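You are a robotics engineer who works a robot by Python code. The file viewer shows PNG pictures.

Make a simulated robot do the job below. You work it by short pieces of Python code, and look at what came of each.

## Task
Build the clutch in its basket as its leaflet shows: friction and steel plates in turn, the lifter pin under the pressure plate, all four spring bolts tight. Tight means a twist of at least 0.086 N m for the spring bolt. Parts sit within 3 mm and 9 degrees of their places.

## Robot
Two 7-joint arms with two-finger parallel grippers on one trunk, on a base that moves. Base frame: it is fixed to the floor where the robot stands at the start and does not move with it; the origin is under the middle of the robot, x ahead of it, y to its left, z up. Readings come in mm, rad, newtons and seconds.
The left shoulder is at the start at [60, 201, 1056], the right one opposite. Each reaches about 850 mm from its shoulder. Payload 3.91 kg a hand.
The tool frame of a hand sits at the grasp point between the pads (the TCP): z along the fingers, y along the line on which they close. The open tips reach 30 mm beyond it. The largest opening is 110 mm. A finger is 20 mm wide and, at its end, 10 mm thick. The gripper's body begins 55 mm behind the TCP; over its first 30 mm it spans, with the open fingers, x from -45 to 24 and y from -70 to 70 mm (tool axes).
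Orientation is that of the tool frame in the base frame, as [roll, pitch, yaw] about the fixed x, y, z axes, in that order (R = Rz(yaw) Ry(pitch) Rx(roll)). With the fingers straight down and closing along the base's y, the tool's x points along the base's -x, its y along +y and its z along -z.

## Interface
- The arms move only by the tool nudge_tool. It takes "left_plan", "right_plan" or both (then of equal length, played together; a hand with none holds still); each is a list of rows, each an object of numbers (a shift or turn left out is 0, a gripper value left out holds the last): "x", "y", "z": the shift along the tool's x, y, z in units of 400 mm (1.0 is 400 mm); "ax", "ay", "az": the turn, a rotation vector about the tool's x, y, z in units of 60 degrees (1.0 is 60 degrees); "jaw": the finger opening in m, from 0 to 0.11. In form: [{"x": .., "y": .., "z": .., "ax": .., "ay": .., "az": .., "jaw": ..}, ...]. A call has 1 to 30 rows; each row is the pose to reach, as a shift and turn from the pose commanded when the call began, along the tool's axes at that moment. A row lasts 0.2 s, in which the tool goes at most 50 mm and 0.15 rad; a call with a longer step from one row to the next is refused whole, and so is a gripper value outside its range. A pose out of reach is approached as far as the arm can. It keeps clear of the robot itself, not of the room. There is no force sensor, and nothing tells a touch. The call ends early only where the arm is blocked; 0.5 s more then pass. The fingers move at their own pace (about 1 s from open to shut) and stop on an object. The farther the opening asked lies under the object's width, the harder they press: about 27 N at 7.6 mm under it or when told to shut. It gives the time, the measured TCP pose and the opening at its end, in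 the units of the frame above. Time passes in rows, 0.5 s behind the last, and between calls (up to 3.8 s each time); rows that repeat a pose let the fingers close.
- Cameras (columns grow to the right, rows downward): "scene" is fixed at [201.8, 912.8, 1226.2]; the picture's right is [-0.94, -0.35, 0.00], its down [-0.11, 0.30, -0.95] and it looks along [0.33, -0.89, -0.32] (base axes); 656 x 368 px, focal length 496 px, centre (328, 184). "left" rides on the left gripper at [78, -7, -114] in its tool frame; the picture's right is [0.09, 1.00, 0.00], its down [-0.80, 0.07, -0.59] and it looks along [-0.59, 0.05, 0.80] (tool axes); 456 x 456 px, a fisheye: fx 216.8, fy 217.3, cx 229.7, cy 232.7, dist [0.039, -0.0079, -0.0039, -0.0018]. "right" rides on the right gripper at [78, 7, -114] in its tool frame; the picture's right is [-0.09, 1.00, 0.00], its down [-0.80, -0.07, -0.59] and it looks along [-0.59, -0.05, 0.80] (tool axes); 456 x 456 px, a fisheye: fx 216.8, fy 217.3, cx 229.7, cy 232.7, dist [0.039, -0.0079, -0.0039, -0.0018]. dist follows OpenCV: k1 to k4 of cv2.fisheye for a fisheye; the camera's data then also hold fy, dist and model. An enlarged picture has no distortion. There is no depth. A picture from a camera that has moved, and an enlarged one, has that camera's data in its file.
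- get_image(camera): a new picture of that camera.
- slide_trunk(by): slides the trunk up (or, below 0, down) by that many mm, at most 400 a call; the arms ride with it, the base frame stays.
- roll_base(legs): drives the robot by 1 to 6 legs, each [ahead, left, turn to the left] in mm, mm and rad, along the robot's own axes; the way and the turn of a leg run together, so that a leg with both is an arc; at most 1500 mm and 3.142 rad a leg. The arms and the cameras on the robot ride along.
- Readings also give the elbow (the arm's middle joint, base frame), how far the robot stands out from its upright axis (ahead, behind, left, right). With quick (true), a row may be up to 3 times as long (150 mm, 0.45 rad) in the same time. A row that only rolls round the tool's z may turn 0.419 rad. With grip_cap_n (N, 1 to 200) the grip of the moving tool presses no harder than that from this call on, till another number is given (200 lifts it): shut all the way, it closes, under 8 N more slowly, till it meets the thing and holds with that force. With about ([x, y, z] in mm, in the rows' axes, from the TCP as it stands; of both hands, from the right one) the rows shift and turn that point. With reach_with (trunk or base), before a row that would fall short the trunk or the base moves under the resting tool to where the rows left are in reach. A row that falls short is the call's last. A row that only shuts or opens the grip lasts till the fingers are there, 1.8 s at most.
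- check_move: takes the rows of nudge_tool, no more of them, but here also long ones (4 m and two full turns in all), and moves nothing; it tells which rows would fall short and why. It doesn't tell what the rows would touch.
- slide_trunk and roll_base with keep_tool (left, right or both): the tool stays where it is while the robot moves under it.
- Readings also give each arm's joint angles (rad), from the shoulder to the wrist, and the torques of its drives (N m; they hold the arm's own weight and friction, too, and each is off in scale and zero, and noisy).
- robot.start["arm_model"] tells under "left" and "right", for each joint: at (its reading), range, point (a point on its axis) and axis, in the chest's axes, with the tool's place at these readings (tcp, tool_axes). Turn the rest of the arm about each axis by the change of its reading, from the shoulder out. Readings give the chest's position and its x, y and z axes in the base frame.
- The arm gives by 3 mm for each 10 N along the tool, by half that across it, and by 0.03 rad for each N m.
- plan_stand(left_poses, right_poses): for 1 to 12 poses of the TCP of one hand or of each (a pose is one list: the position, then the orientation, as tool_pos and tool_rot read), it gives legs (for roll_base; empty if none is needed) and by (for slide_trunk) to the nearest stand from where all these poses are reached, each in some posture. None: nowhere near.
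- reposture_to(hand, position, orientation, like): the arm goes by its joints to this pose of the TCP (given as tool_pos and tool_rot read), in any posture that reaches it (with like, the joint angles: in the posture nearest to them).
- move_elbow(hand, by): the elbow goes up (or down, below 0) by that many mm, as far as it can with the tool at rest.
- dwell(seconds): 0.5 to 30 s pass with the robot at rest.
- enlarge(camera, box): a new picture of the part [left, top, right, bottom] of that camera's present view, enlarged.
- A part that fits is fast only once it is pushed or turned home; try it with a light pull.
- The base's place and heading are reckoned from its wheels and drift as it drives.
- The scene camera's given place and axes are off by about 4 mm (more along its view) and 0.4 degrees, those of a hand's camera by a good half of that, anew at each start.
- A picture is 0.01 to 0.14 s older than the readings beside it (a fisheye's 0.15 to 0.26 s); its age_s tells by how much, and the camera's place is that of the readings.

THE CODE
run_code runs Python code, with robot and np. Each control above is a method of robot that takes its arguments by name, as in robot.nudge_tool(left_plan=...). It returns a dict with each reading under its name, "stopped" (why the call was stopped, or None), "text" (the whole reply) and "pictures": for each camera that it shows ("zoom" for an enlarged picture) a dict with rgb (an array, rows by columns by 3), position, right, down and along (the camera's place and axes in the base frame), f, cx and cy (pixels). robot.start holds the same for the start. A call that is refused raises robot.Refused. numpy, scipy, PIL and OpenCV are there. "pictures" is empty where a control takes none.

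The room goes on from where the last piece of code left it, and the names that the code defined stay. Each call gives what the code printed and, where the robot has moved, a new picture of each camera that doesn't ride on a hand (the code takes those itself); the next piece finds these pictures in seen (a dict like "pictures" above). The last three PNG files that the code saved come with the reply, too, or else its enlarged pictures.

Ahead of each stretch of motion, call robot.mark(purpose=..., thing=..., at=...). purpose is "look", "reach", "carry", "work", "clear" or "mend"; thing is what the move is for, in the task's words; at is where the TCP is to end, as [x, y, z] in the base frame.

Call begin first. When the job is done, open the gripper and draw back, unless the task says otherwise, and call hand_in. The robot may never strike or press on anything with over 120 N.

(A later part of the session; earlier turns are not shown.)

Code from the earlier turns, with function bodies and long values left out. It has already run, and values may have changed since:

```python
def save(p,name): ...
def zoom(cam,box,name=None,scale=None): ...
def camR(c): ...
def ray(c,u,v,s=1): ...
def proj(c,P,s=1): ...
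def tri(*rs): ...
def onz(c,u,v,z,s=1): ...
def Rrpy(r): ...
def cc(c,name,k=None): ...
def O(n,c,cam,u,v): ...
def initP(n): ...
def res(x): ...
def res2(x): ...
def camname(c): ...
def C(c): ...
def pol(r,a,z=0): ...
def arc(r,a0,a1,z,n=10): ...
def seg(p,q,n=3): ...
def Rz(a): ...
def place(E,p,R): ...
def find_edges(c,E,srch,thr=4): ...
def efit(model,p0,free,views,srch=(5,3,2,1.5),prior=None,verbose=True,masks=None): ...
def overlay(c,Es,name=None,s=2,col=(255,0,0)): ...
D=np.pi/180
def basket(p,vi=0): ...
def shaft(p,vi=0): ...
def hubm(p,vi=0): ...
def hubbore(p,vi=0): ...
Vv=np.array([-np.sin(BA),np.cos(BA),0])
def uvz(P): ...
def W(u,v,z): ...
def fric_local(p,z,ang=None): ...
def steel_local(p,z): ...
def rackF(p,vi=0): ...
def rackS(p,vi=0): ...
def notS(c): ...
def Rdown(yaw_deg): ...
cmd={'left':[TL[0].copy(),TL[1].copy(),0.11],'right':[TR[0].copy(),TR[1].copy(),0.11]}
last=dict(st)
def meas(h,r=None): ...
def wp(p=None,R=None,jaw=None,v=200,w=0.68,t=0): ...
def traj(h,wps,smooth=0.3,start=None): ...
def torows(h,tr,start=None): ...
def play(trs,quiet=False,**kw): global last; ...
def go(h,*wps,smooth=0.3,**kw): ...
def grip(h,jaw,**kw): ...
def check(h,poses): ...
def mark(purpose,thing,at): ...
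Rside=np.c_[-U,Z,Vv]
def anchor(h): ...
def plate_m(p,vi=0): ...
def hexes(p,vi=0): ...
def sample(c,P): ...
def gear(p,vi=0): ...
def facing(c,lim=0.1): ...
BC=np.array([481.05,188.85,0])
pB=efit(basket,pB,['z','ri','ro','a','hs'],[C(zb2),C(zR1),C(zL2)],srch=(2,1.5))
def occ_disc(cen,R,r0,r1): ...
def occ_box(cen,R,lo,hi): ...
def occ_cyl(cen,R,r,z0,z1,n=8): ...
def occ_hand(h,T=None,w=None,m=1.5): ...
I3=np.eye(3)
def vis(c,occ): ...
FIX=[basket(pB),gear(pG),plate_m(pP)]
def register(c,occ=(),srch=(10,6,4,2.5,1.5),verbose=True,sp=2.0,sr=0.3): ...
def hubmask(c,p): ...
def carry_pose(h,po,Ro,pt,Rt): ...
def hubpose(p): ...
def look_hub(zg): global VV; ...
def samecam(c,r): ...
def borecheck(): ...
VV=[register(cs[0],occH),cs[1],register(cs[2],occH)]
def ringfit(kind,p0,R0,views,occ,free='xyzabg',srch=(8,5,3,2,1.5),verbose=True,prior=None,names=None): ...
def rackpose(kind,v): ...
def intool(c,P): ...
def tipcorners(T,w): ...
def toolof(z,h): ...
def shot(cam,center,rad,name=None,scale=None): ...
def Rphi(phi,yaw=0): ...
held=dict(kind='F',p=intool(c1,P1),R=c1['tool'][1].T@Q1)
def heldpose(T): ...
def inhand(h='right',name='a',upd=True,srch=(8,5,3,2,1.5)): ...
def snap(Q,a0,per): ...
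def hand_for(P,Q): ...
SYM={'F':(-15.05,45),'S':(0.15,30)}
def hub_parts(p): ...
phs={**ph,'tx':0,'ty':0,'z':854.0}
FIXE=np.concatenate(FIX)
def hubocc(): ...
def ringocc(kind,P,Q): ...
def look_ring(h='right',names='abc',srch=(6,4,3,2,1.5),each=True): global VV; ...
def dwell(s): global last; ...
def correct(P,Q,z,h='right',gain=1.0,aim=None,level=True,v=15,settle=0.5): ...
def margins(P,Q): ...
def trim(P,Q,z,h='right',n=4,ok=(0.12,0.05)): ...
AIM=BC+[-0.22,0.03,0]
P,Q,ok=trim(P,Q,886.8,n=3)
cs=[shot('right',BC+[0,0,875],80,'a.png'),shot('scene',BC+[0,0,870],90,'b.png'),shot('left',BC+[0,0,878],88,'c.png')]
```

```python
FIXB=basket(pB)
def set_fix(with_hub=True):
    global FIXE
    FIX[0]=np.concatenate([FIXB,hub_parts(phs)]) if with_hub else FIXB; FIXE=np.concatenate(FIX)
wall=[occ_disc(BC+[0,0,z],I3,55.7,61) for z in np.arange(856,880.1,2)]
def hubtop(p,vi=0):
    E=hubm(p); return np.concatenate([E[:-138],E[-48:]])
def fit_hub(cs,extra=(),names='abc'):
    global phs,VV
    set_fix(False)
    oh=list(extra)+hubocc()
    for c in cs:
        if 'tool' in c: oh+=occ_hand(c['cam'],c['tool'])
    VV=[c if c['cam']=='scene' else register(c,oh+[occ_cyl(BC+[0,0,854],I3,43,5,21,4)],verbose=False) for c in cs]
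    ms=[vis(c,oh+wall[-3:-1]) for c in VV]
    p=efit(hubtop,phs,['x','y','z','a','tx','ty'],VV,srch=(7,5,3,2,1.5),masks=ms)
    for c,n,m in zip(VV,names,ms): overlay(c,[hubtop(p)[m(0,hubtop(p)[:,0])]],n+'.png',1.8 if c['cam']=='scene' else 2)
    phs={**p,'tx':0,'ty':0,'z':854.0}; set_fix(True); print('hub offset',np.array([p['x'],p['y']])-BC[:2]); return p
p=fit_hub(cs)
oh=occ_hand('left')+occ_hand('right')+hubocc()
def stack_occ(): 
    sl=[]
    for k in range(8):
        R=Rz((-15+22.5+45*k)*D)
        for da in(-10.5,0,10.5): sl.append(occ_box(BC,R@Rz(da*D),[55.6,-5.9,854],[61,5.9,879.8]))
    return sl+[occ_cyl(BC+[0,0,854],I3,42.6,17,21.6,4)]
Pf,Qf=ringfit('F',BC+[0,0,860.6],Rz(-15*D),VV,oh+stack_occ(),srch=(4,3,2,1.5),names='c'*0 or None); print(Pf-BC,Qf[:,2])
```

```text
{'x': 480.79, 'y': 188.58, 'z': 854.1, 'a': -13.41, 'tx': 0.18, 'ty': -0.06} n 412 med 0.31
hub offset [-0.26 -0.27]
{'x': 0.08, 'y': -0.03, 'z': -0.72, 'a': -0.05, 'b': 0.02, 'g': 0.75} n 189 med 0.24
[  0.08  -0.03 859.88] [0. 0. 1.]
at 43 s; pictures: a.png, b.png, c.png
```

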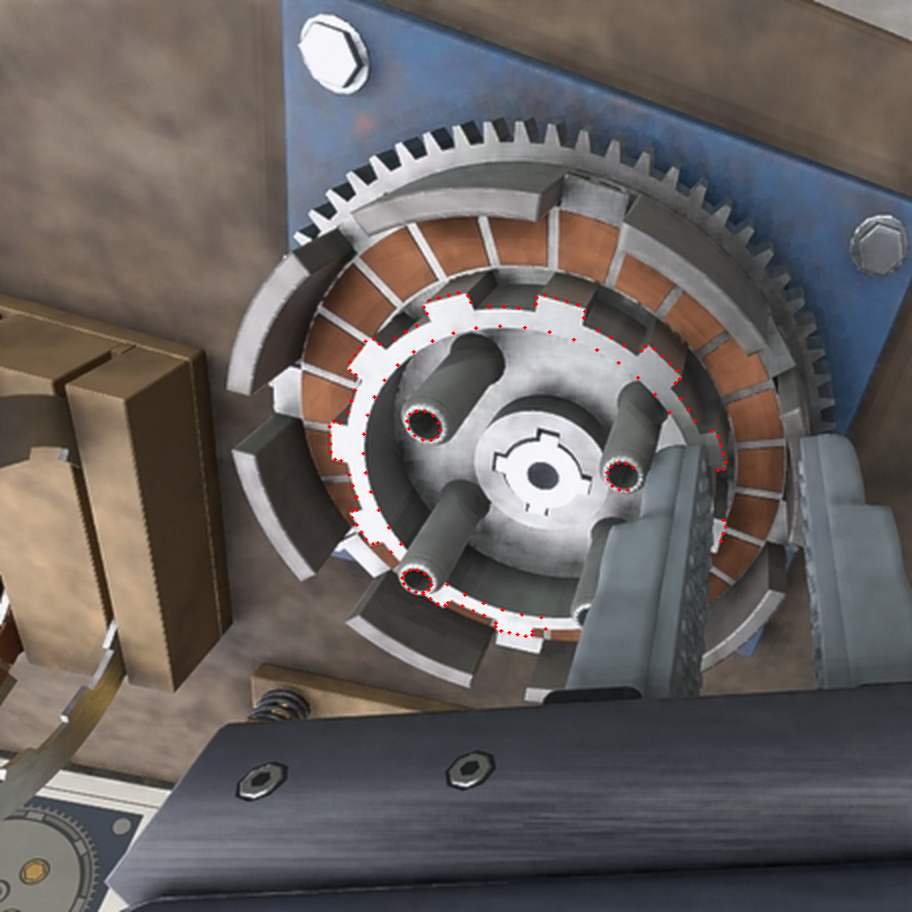

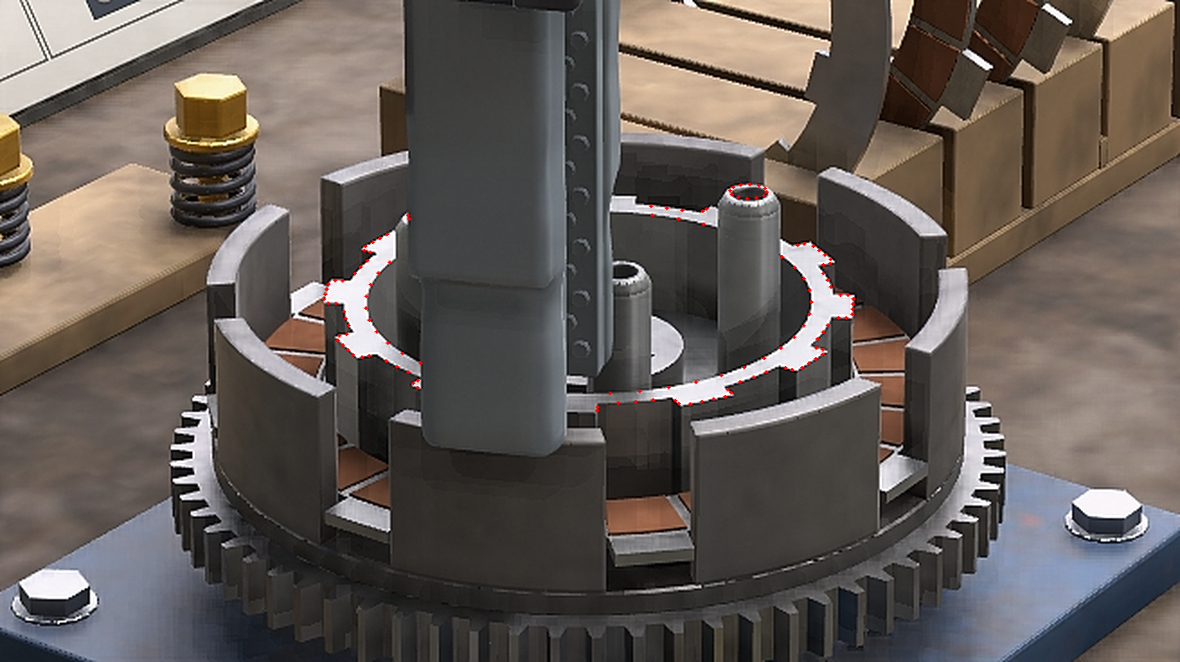

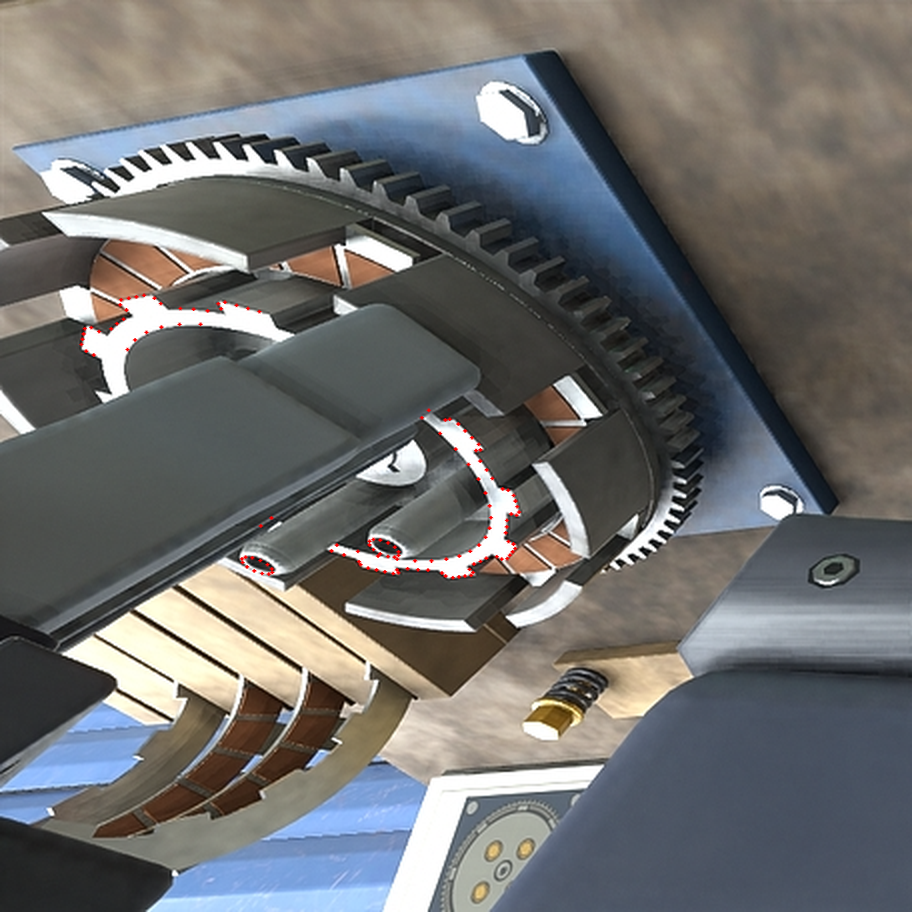

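```python
GR={'F':48.5,'S':46.6}
def to_rack(kind,v,thing,jaw):
    Pr,Qr=rackpose(kind,v); g=Pr+[0,0,GR[kind]]-26*Vv
    p0=cmd['right'][0].copy(); yaw=np.arctan2(cmd['right'][1][1,1],cmd['right'][1][0,1])/D-75
    mark('clear',thing[0],p0+[0,0,40])
    tr=traj('right',[wp(p0+[0,0,18],v=70,jaw=cmd['right'][2]-0.0031),wp(p0+[0,0,45],v=150),wp(W(10,-40,1005),Rphi(85,yaw*.6),v=200),wp(W(50,-200,1020),Rphi(45,0),jaw,v=200),wp(g-45*Vv+[0,0,22],Rphi(8),v=200),wp(g-30*Vv,Rside,v=120),wp(g-14*Vv,v=70)])
    mark('reach',thing[1],g)
    play({'right':tr}); dwell(0.5)
    c1=shot('right',Pr+[0,0,15],75)
    P1,Q1=ringfit(kind,Pr,Qr,[c1],occ_hand('right',c1['tool']),names='a',free='xyzg')
    P1,Q1=ringfit(kind,P1,Q1,[c1],occ_hand('right',c1['tool']),names='a',srch=(2,1.5))
    print(uvz(P1),'in tool',intool(c1,P1),Q1[:,2]@c1['tool'][1],'tool',uvz(c1['tool'][0]),'cmd',uvz(cmd['right'][0]))
    c2=shot('scene',Pr+[0,0,40],60,'b.png')
    held.update(kind=kind,p=intool(c1,P1),R=c1['tool'][1].T@Q1)
    return c1,c2
c1,c2=to_rack('S',-196,('friction plate','steel plate'),0.028)
print(proj(c2,tipcorners(c1['tool'],last['right_grip_width']),1.8))
```

```text
right t 47.8 pos [486.  -58.6 929.3] err [-0.91 -1.56  1.44] rot err deg [ 0.16  0.19 -0.27] jaw 27.4 q [ 0.89  1.23  0.86  1.84  0.77  0.62 -0.94]
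{'x': 0.65, 'y': 0.91, 'z': 1.45, 'g': -0.03} n 138 med 0.14
{'x': -0.02, 'y': -0.01, 'z': -0.0, 'a': 0.04, 'b': 0.04, 'g': 0.01} n 138 med 0.14
[  69.68 -194.97  882.7 ] in tool [ -1.57 -47.39  43.49] [0. 0. 1.] tool [  68.15 -238.3   930.24] cmd [  69.3  -236.    927.86]
[[673.84 210.68]
 [671.83 352.63]
 [590.95 195.46]
 [589.69 336.11]]
at 48 s; pictures: scene, a.png, b.png
```

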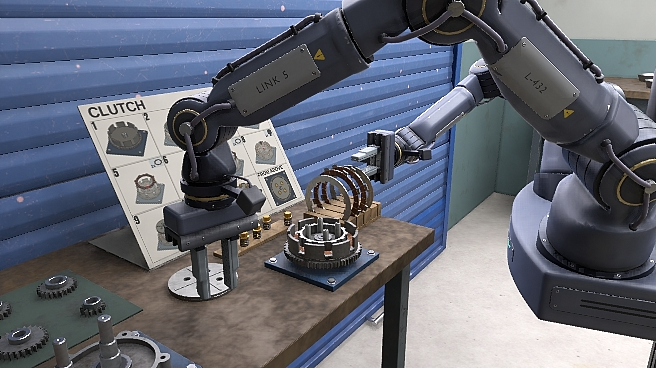

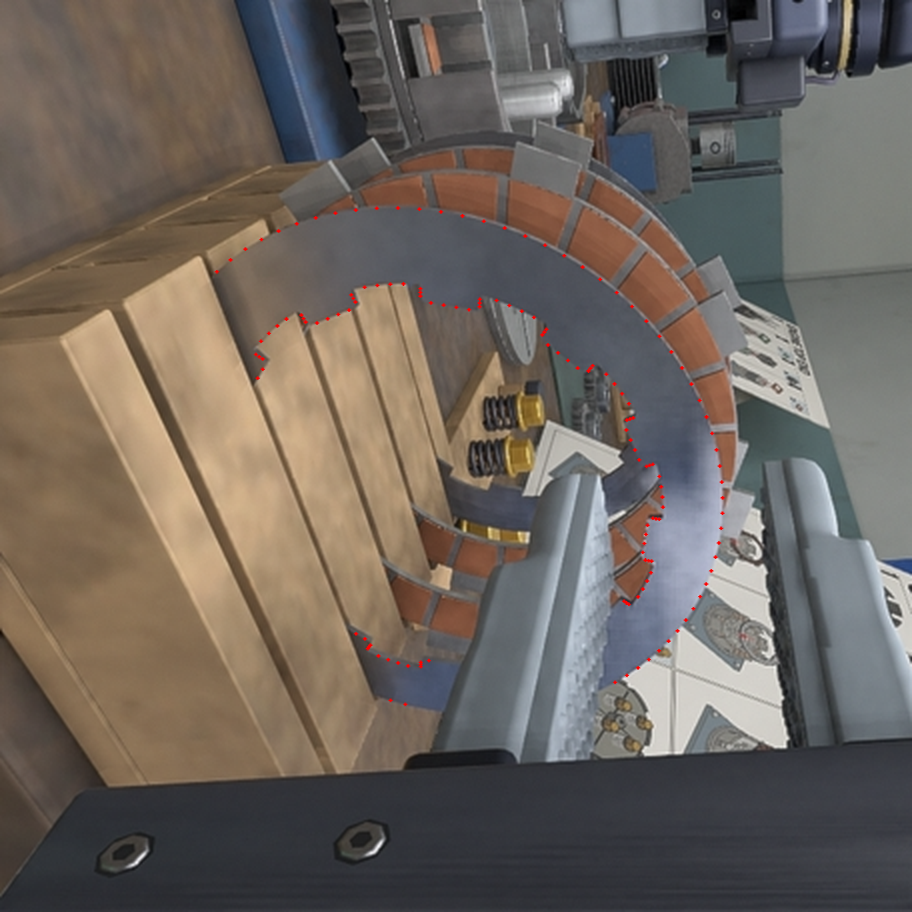

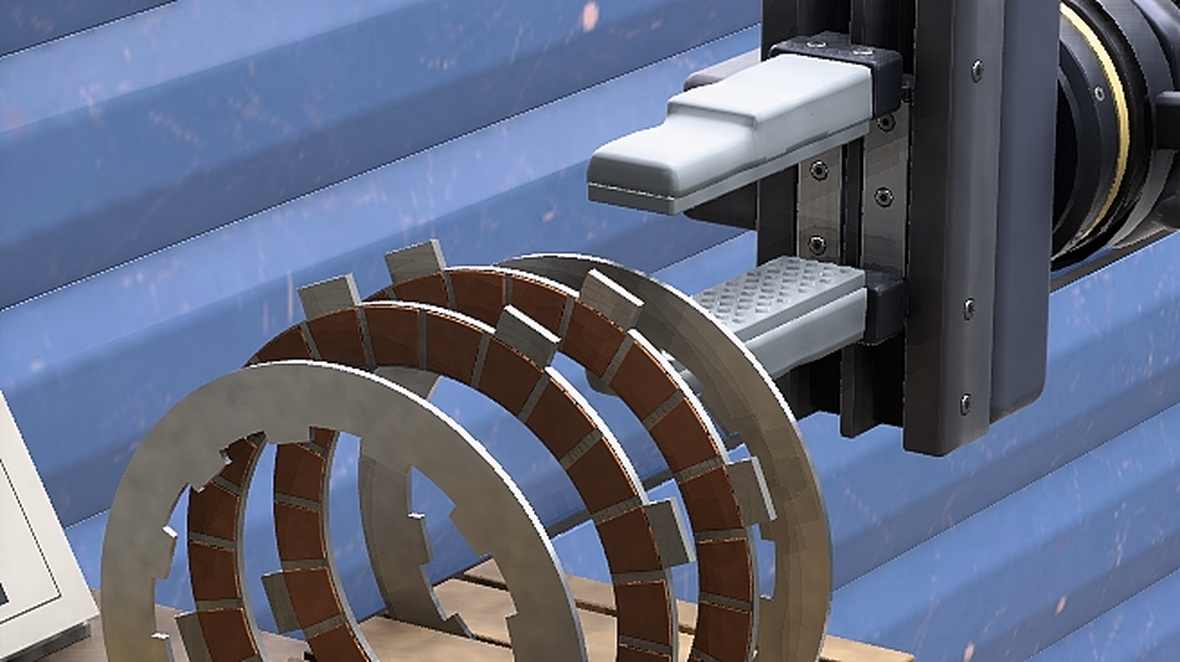

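```python
def go_in(kind,zt,jaw):
    d=held['p']-np.array([-0.4,-GR[kind]-0.4,zt]); print(d)
    go('right',wp(cmd['right'][0]+cmd['right'][1]@d,v=45,jaw=jaw)); dwell(0.5)
    held['p']=held['p']-d
    c=inhand(srch=(6,4,3,2,1.5)); shot('scene',heldpose(c['tool'])[0]+[0,0,40],60,'b.png'); shot('right',c['tool'][0]+c['tool'][1]@[0,0,26],22,'c.png')
go_in('S',26.2,0.023)
```

```text
[-1.17 -0.39 17.29]
right t 49.6 pos [490.6 -41.7 928.8] err [-1.91 -1.05  1.33] rot err deg [ 0.17  0.01 -0.22] jaw 23.5 q [ 0.85  1.26  0.88  1.83  0.78  0.58 -0.95]
{'x': -0.02, 'y': -1.12, 'z': -0.07, 'a': 0.96, 'b': -0.08, 'g': 0.48} n 135 med 0.2
in tool [ -0.67 -47.07  25.11] normal [0.01 0.02 1.  ] change deg [-0.95  0.48  0.17] grip pt z 24.15256323416673
at 50 s; pictures: scene, a.png, b.png, c.png
```

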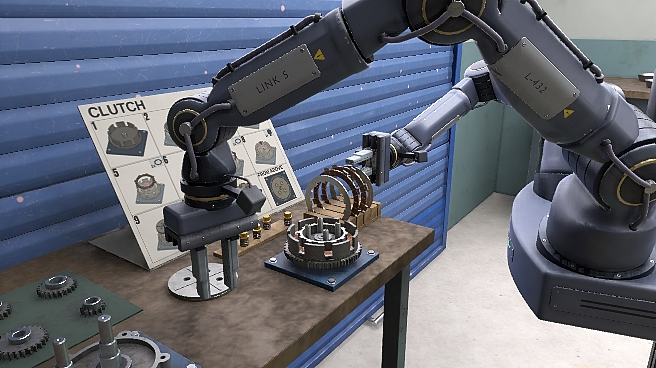

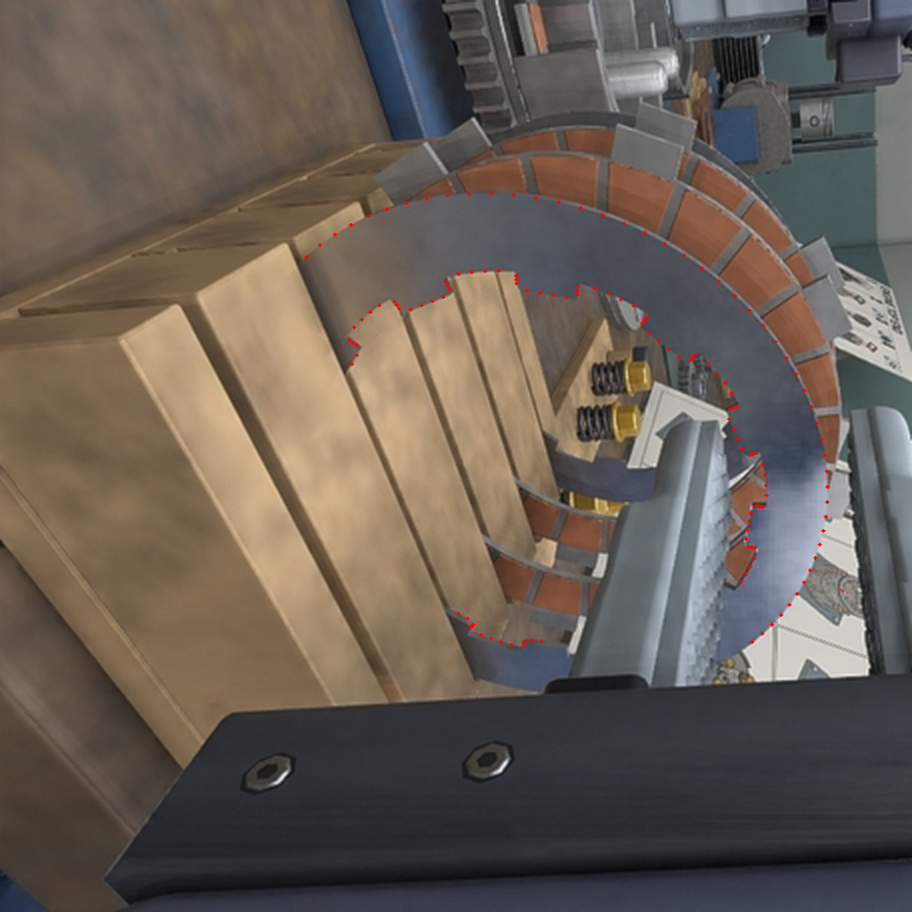

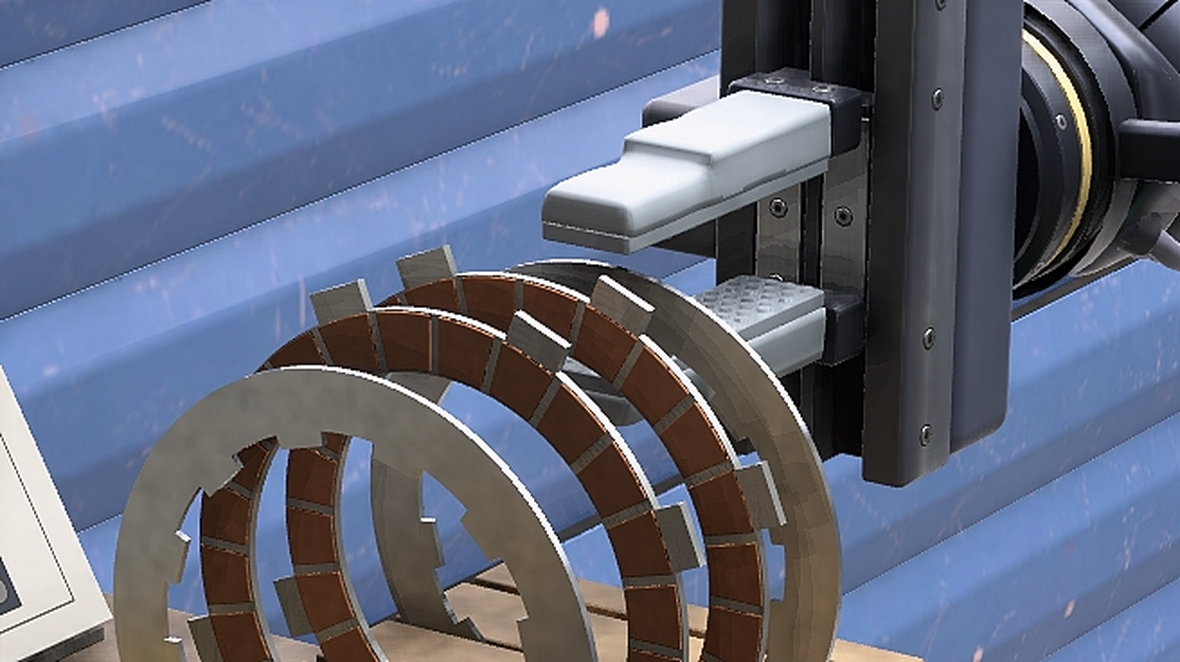

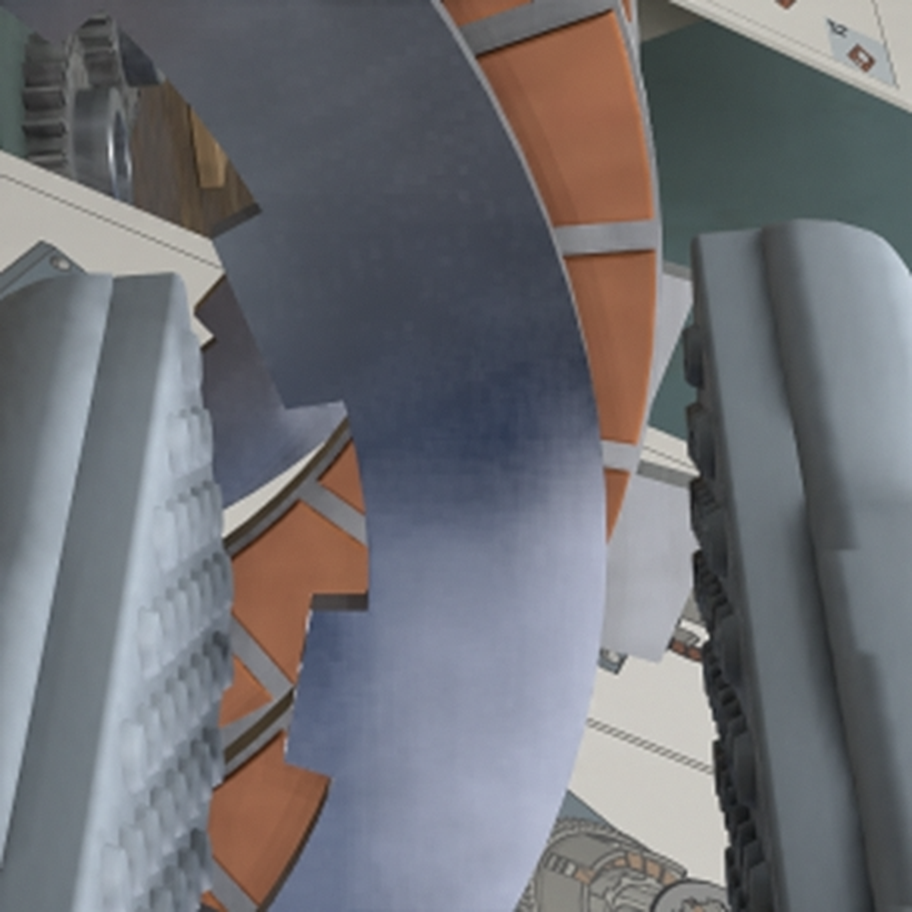

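```python
grip('right',0.0)
mark('carry','steel plate',W(-1,46.6,911))
p0=cmd['right'][0].copy()
go('right',wp(p0+[0,0,36],v=80),wp(W(60,-212,1018),Rphi(50),v=150))
c=inhand()
c2=shot('scene',heldpose(meas('right'))[0],100,'b.png')
```

```text
right t 50.9 pos [490.5 -42.  928.9] err [-2.01 -1.35  1.43] rot err deg [ 0.2   0.12 -0.22] jaw 15.1 q [ 0.85  1.26  0.87  1.83  0.78  0.58 -0.95]
right t 53.6 pos [ 483.2  -32.9 1021. ] err [-0.94 -1.44  3.  ] rot err deg [-0.03  0.01 -0.05] jaw 15.1 q [-0.04  0.49  0.21  1.78  0.3   0.66  0.24]
{'x': 0.19, 'y': 0.19, 'z': 0.79, 'a': -1.26, 'b': -0.34, 'g': -0.03} n 194 med 0.17
in tool [ -0.8  -46.39  24.66] normal [0. 0. 1.] change deg [ 1.13 -0.51 -0.4 ] grip pt z 24.632051220625133
at 54 s; pictures: scene, a.png, b.png
```

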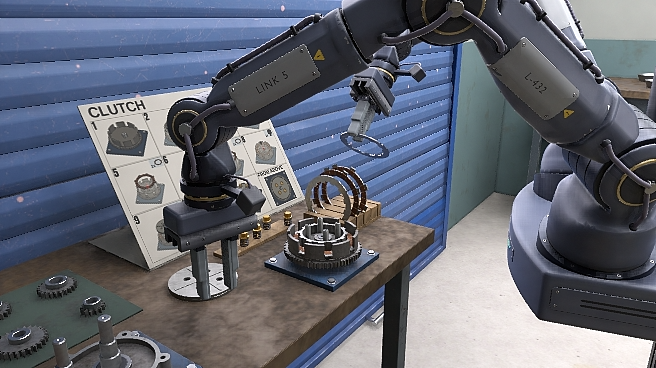

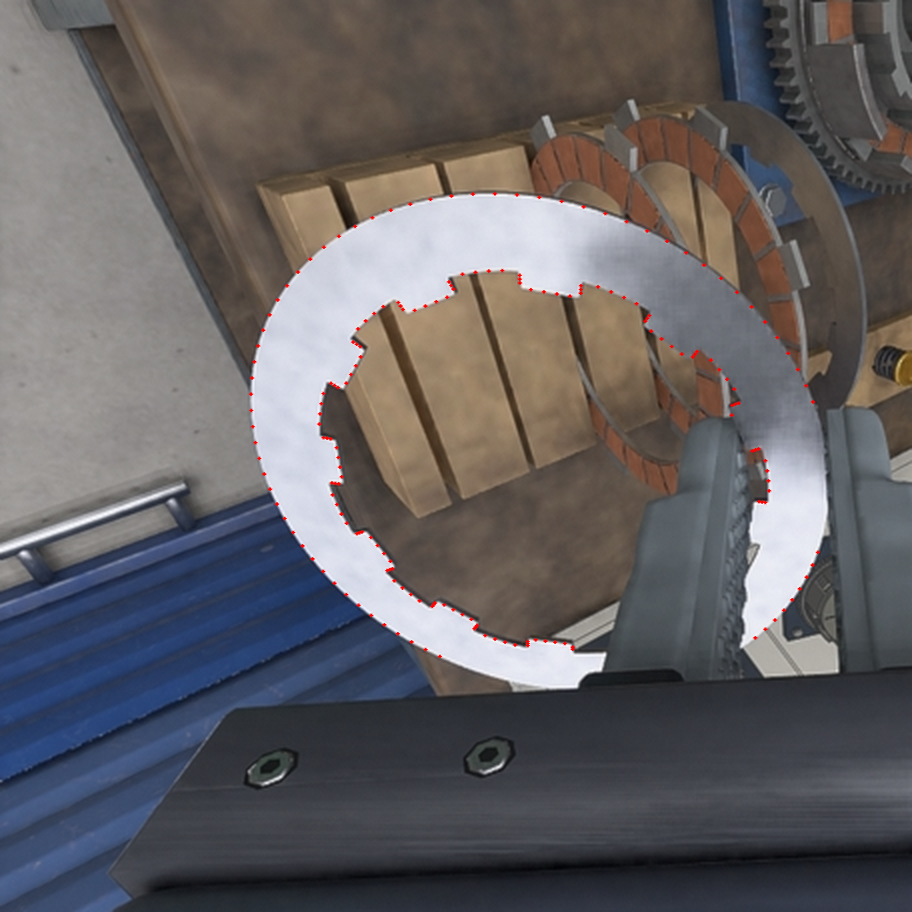

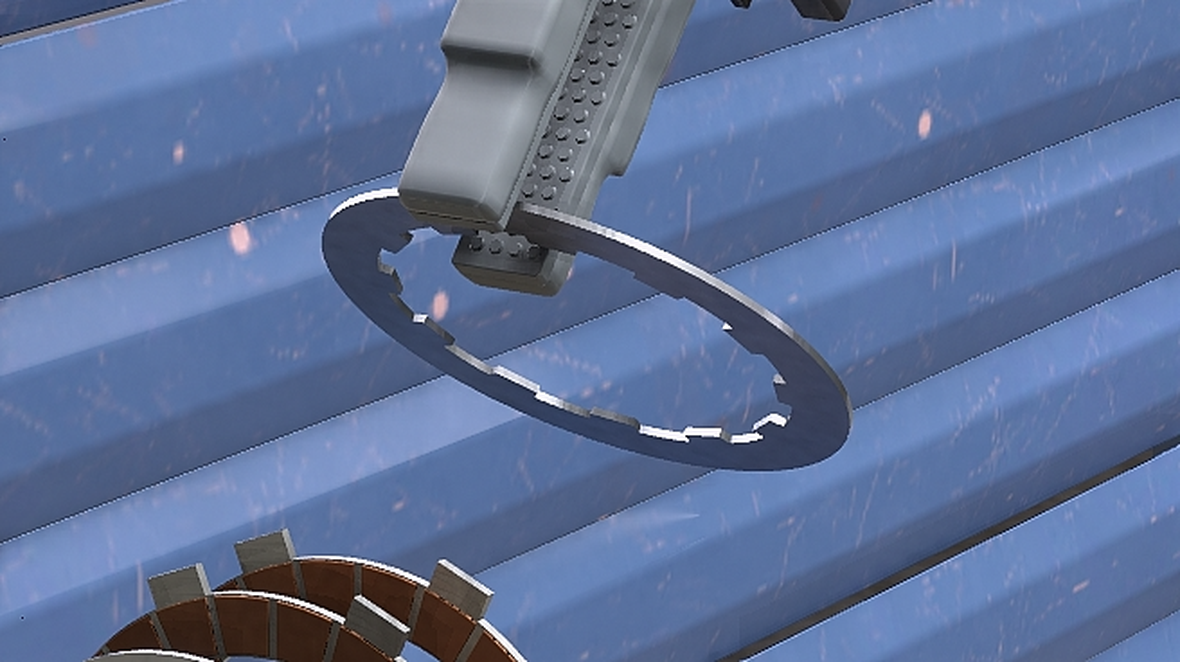

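```python
OFF=np.array([-1.0,-0.6,0.85])
def to_basket(yaw,zr,via):
    global AIM
    k=held['kind']; hubd=np.array([phs['x'],phs['y'],0])-BC
    SYM['S']=(phs['a']+15,30); AIM=BC+(hubd if k=='S' else hubd*0.4)
    Qt,_=snap(Rdown(yaw)@held['R'],*SYM[k]); pt,Rt=hand_for(AIM+[0,0,zr],Qt); pt=pt-OFF
    go('right',*via,wp(pt+[0,0,70]-25*Vv,Rt,v=180),wp(pt+[0,0,28],v=120),wp(pt,v=55)); dwell(0.5)
to_basket(-13.4,888,[wp(W(35,-120,1018),Rphi(80,0),v=180)])
cs=[shot('right',BC+[0,0,875],80),shot('scene',BC+[0,0,875],90),shot('left',BC+[0,0,878],88)]
p=fit_hub(cs,ringocc('S',*heldpose(cs[0]['tool'])))
SYM['S']=(phs['a']+15,30); AIM=np.array([phs['x'],phs['y'],0])
P,Q=look_ring(); print(margins(P,Q))
```

```text
right t 57.5 pos [490.8 233.6 914.1] err [-1.23 -0.85  2.32] rot err deg [ 0.04 -0.1  -0.21] jaw 15.1 q [-0.82  1.39 -0.1   0.69 -0.15  1.32  1.09]
{'x': 480.93, 'y': 188.88, 'z': 854.18, 'a': -13.3, 'tx': 0.23, 'ty': -0.18} n 245 med 0.24
hub offset [-0.12  0.03]
{'x': 0.09, 'y': 0.09, 'g': -0.04} n 187 med 0.26
{'x': -0.22, 'y': -0.65, 'g': -0.28} n 163 med 0.37
{'x': -0.03, 'y': 0.01, 'g': -0.15} n 123 med 0.22
ring [  0.63  -0.55 888.79] yaw err 0.17 tilt deg [ 0.05 -0.09] | in tool [ -0.59 -46.41  24.38] tool [492.09 233.63 912.99] tips z 883.0 cmd [492.03 234.45 911.78] read [491.69 232.54 912.81]
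(np.float64(-0.30751728265496725), np.float64(-0.3954826810890286))
at 58 s; pictures: scene, a.png, b.png, c.png
```

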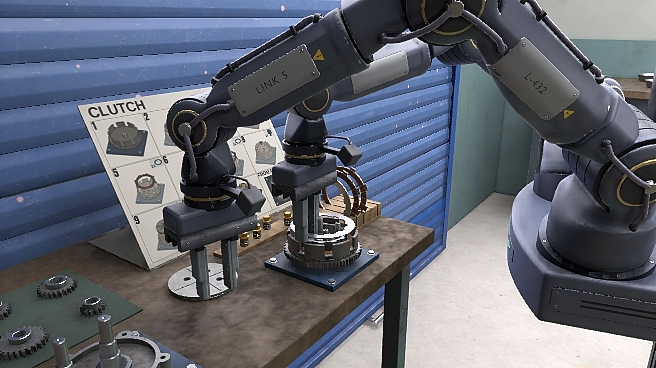

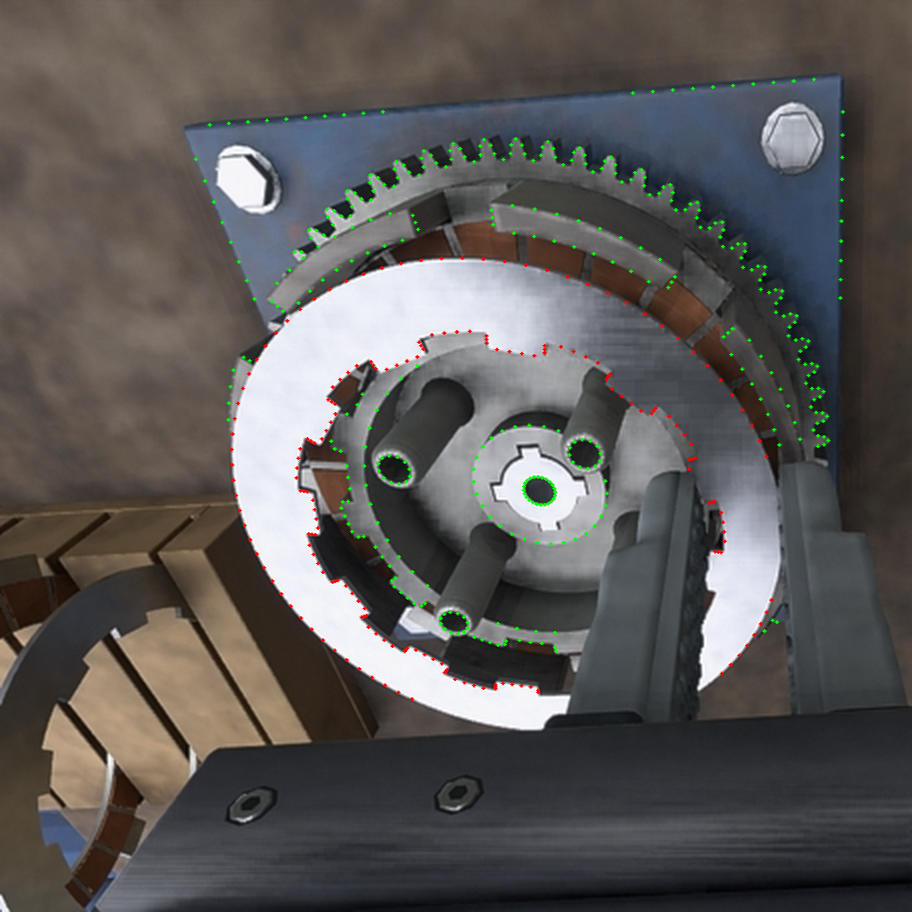

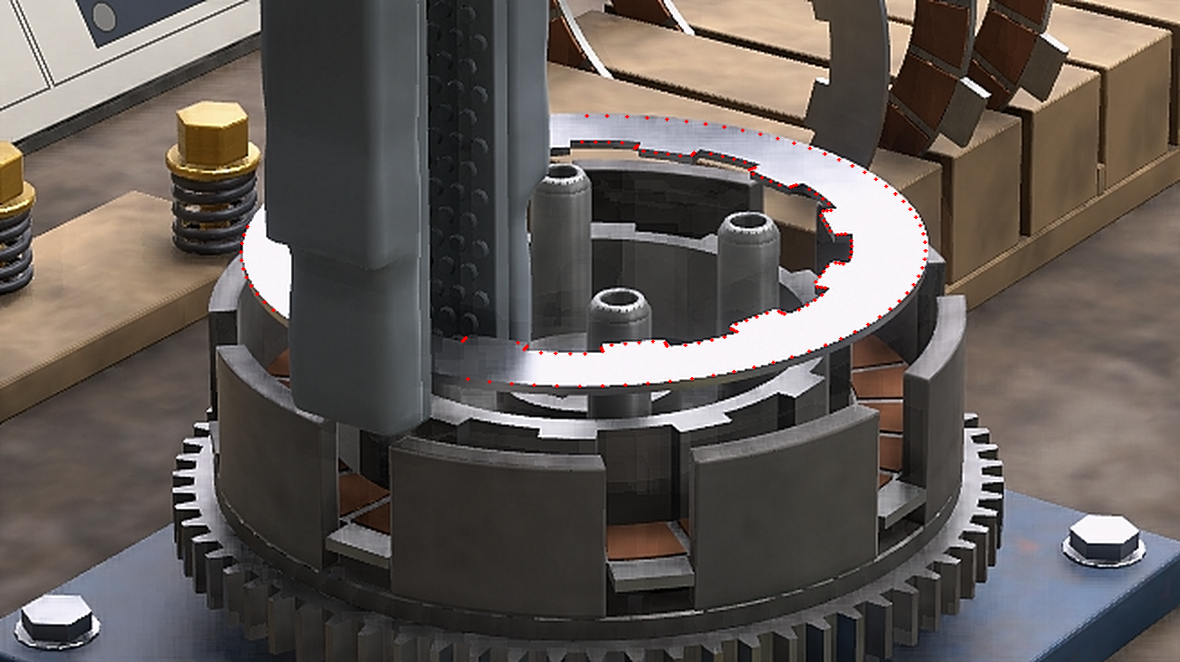

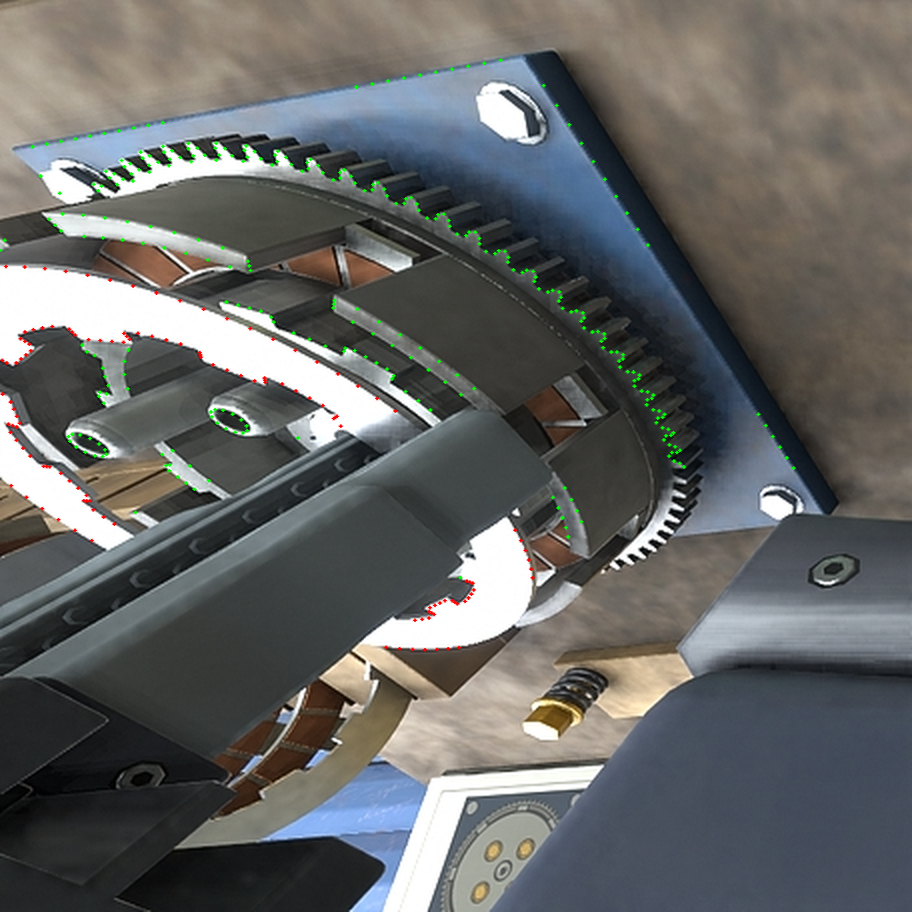

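```python
def trim(P,Q,z,h='right',n=4,ok=(0.08,0.08),gain=0.6):
    for i in range(n+1):
        m=margins(P,Q); print('margins',np.round(m,2))
        if m[0]>=ok[0] and m[1]>=ok[1] and abs(P[2]-z)<0.9: return P,Q,True
        if i==n: break
        da=snap(Q,*SYM[held['kind']])[1]; e=AIM+[0,0,z]-P
        if abs(e[2])<0.4: e[2]=0
        e[:2]=np.where(abs(e[:2])>1.0,e[:2]-np.sign(e[:2])*(1-gain),e[:2]*gain)
        dR=Rz(-da*D*0.7) if abs(da)>0.27 else I3
        p,R=carry_pose(h,P,Q,P+e,dR@Q); print('  move',e,round(da,2))
        go(h,wp(p,R,v=15,t=0.2),smooth=0.2,quiet=True); dwell(0.5)
        P,Q=look_ring(h,each=False)
    return P,Q,False
P,Q,ok=trim(P,Q,886.3,n=3,ok=(0.2,0.2)); print(ok)
```

```text
margins [-0.31 -0.4 ]
  move [-0.45  0.35 -2.49] 0.17
ring [ -0.39  -0.29 886.98] yaw err 0.18 tilt deg [ 0.04 -0.14] | in tool [ -0.59 -46.36  24.38] tool [491.05 233.82 911.2 ] tips z 881.2 cmd [491.58 234.79 909.29] read [490.05 234.45 912.39]
margins [0.21 0.14]
  move [ 0.16  0.19 -0.68] 0.18
ring [  0.31   0.2  885.96] yaw err 0.14 tilt deg [ 0.07 -0.14] | in tool [ -0.57 -46.42  24.42] tool [491.81 234.35 910.26] tips z 880.3 cmd [491.73 234.99 908.62] read [491.99 234.79 910.82]
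margins [0.19 0.09]
  move [-0.26 -0.1   0.  ] 0.14
ring [ -0.25  -0.28 886.  ] yaw err 0.18 tilt deg [ 0.07 -0.14] | in tool [ -0.59 -46.36  24.38] tool [491.19 233.83 910.23] tips z 880.2 cmd [491.48 234.88 908.62] read [489.59 233.18 910.19]
margins [0.29 0.21]
True
at 62 s; pictures: scene, a.png, b.png, c.png
```

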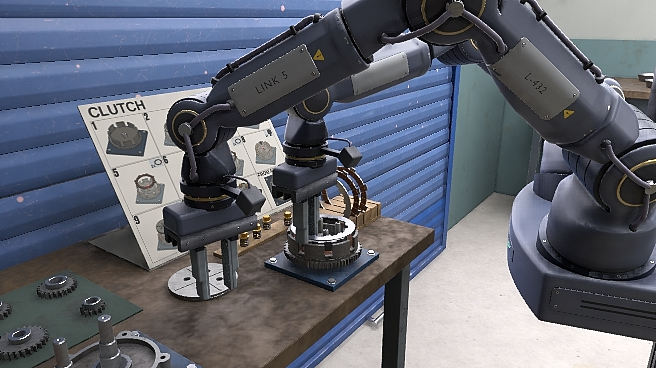

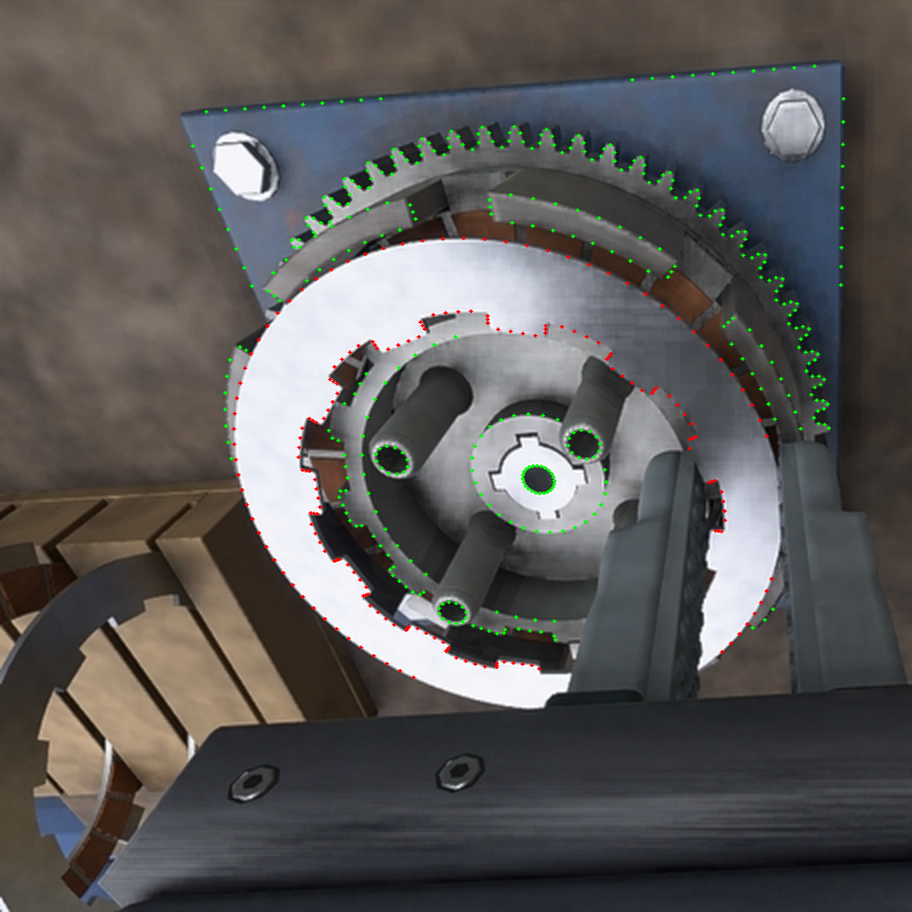

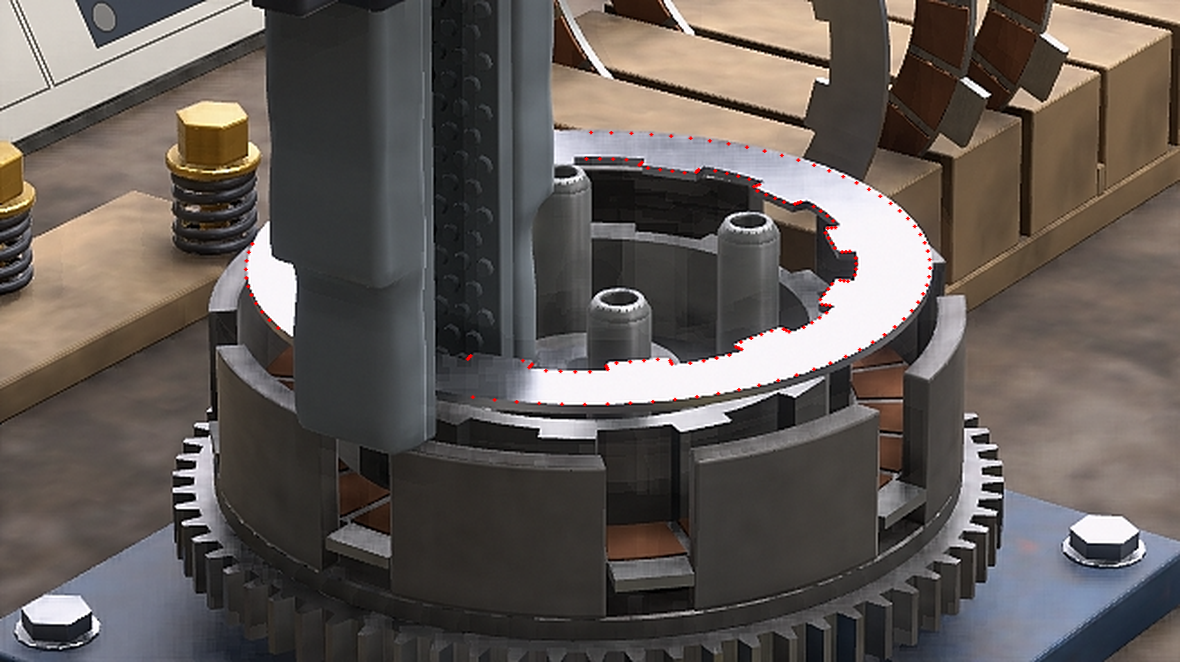

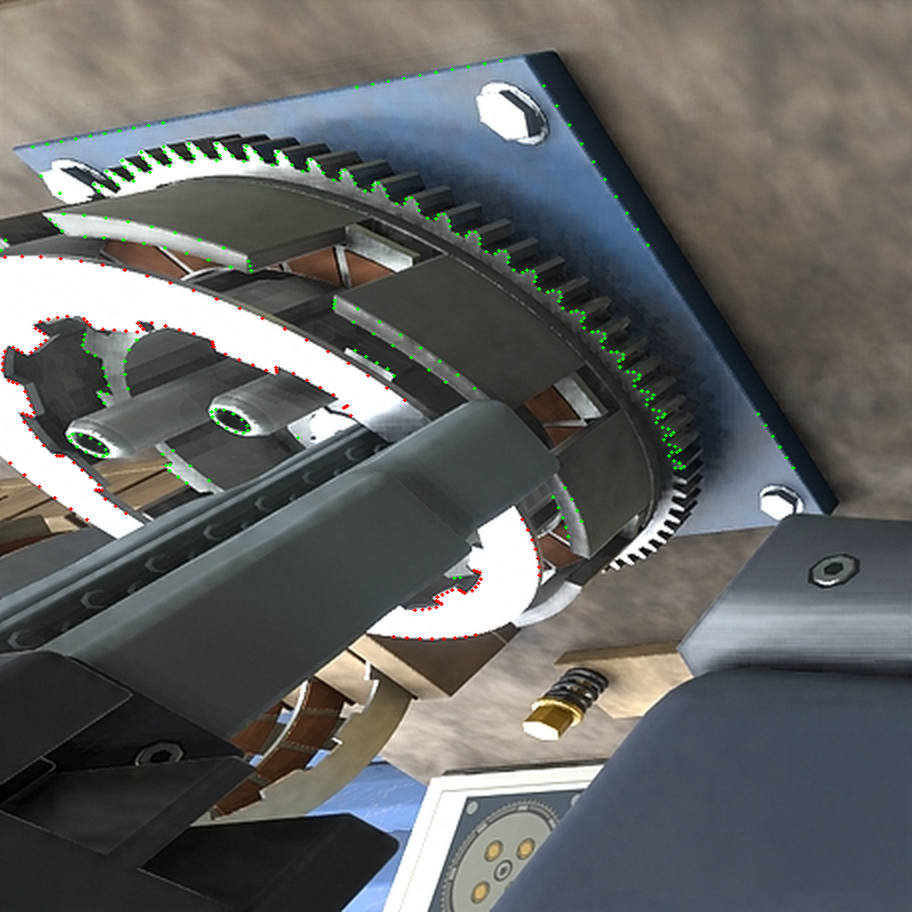

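```python
grip('right',0.022); dwell(0.5)
cs=[shot('right',BC+[0,0,875],80,'a.png'),shot('scene',BC+[0,0,870],90,'b.png'),shot('left',BC+[0,0,878],88,'c.png')]
```

```text
right t 62.3 pos [491.  234.  911.6] err [-0.48 -0.88  2.98] rot err deg [-0.05  0.04 -0.21] jaw 22.0 q [-0.82  1.39 -0.1   0.69 -0.15  1.32  1.09]
at 63 s; pictures: scene, a.png, b.png, c.png
```

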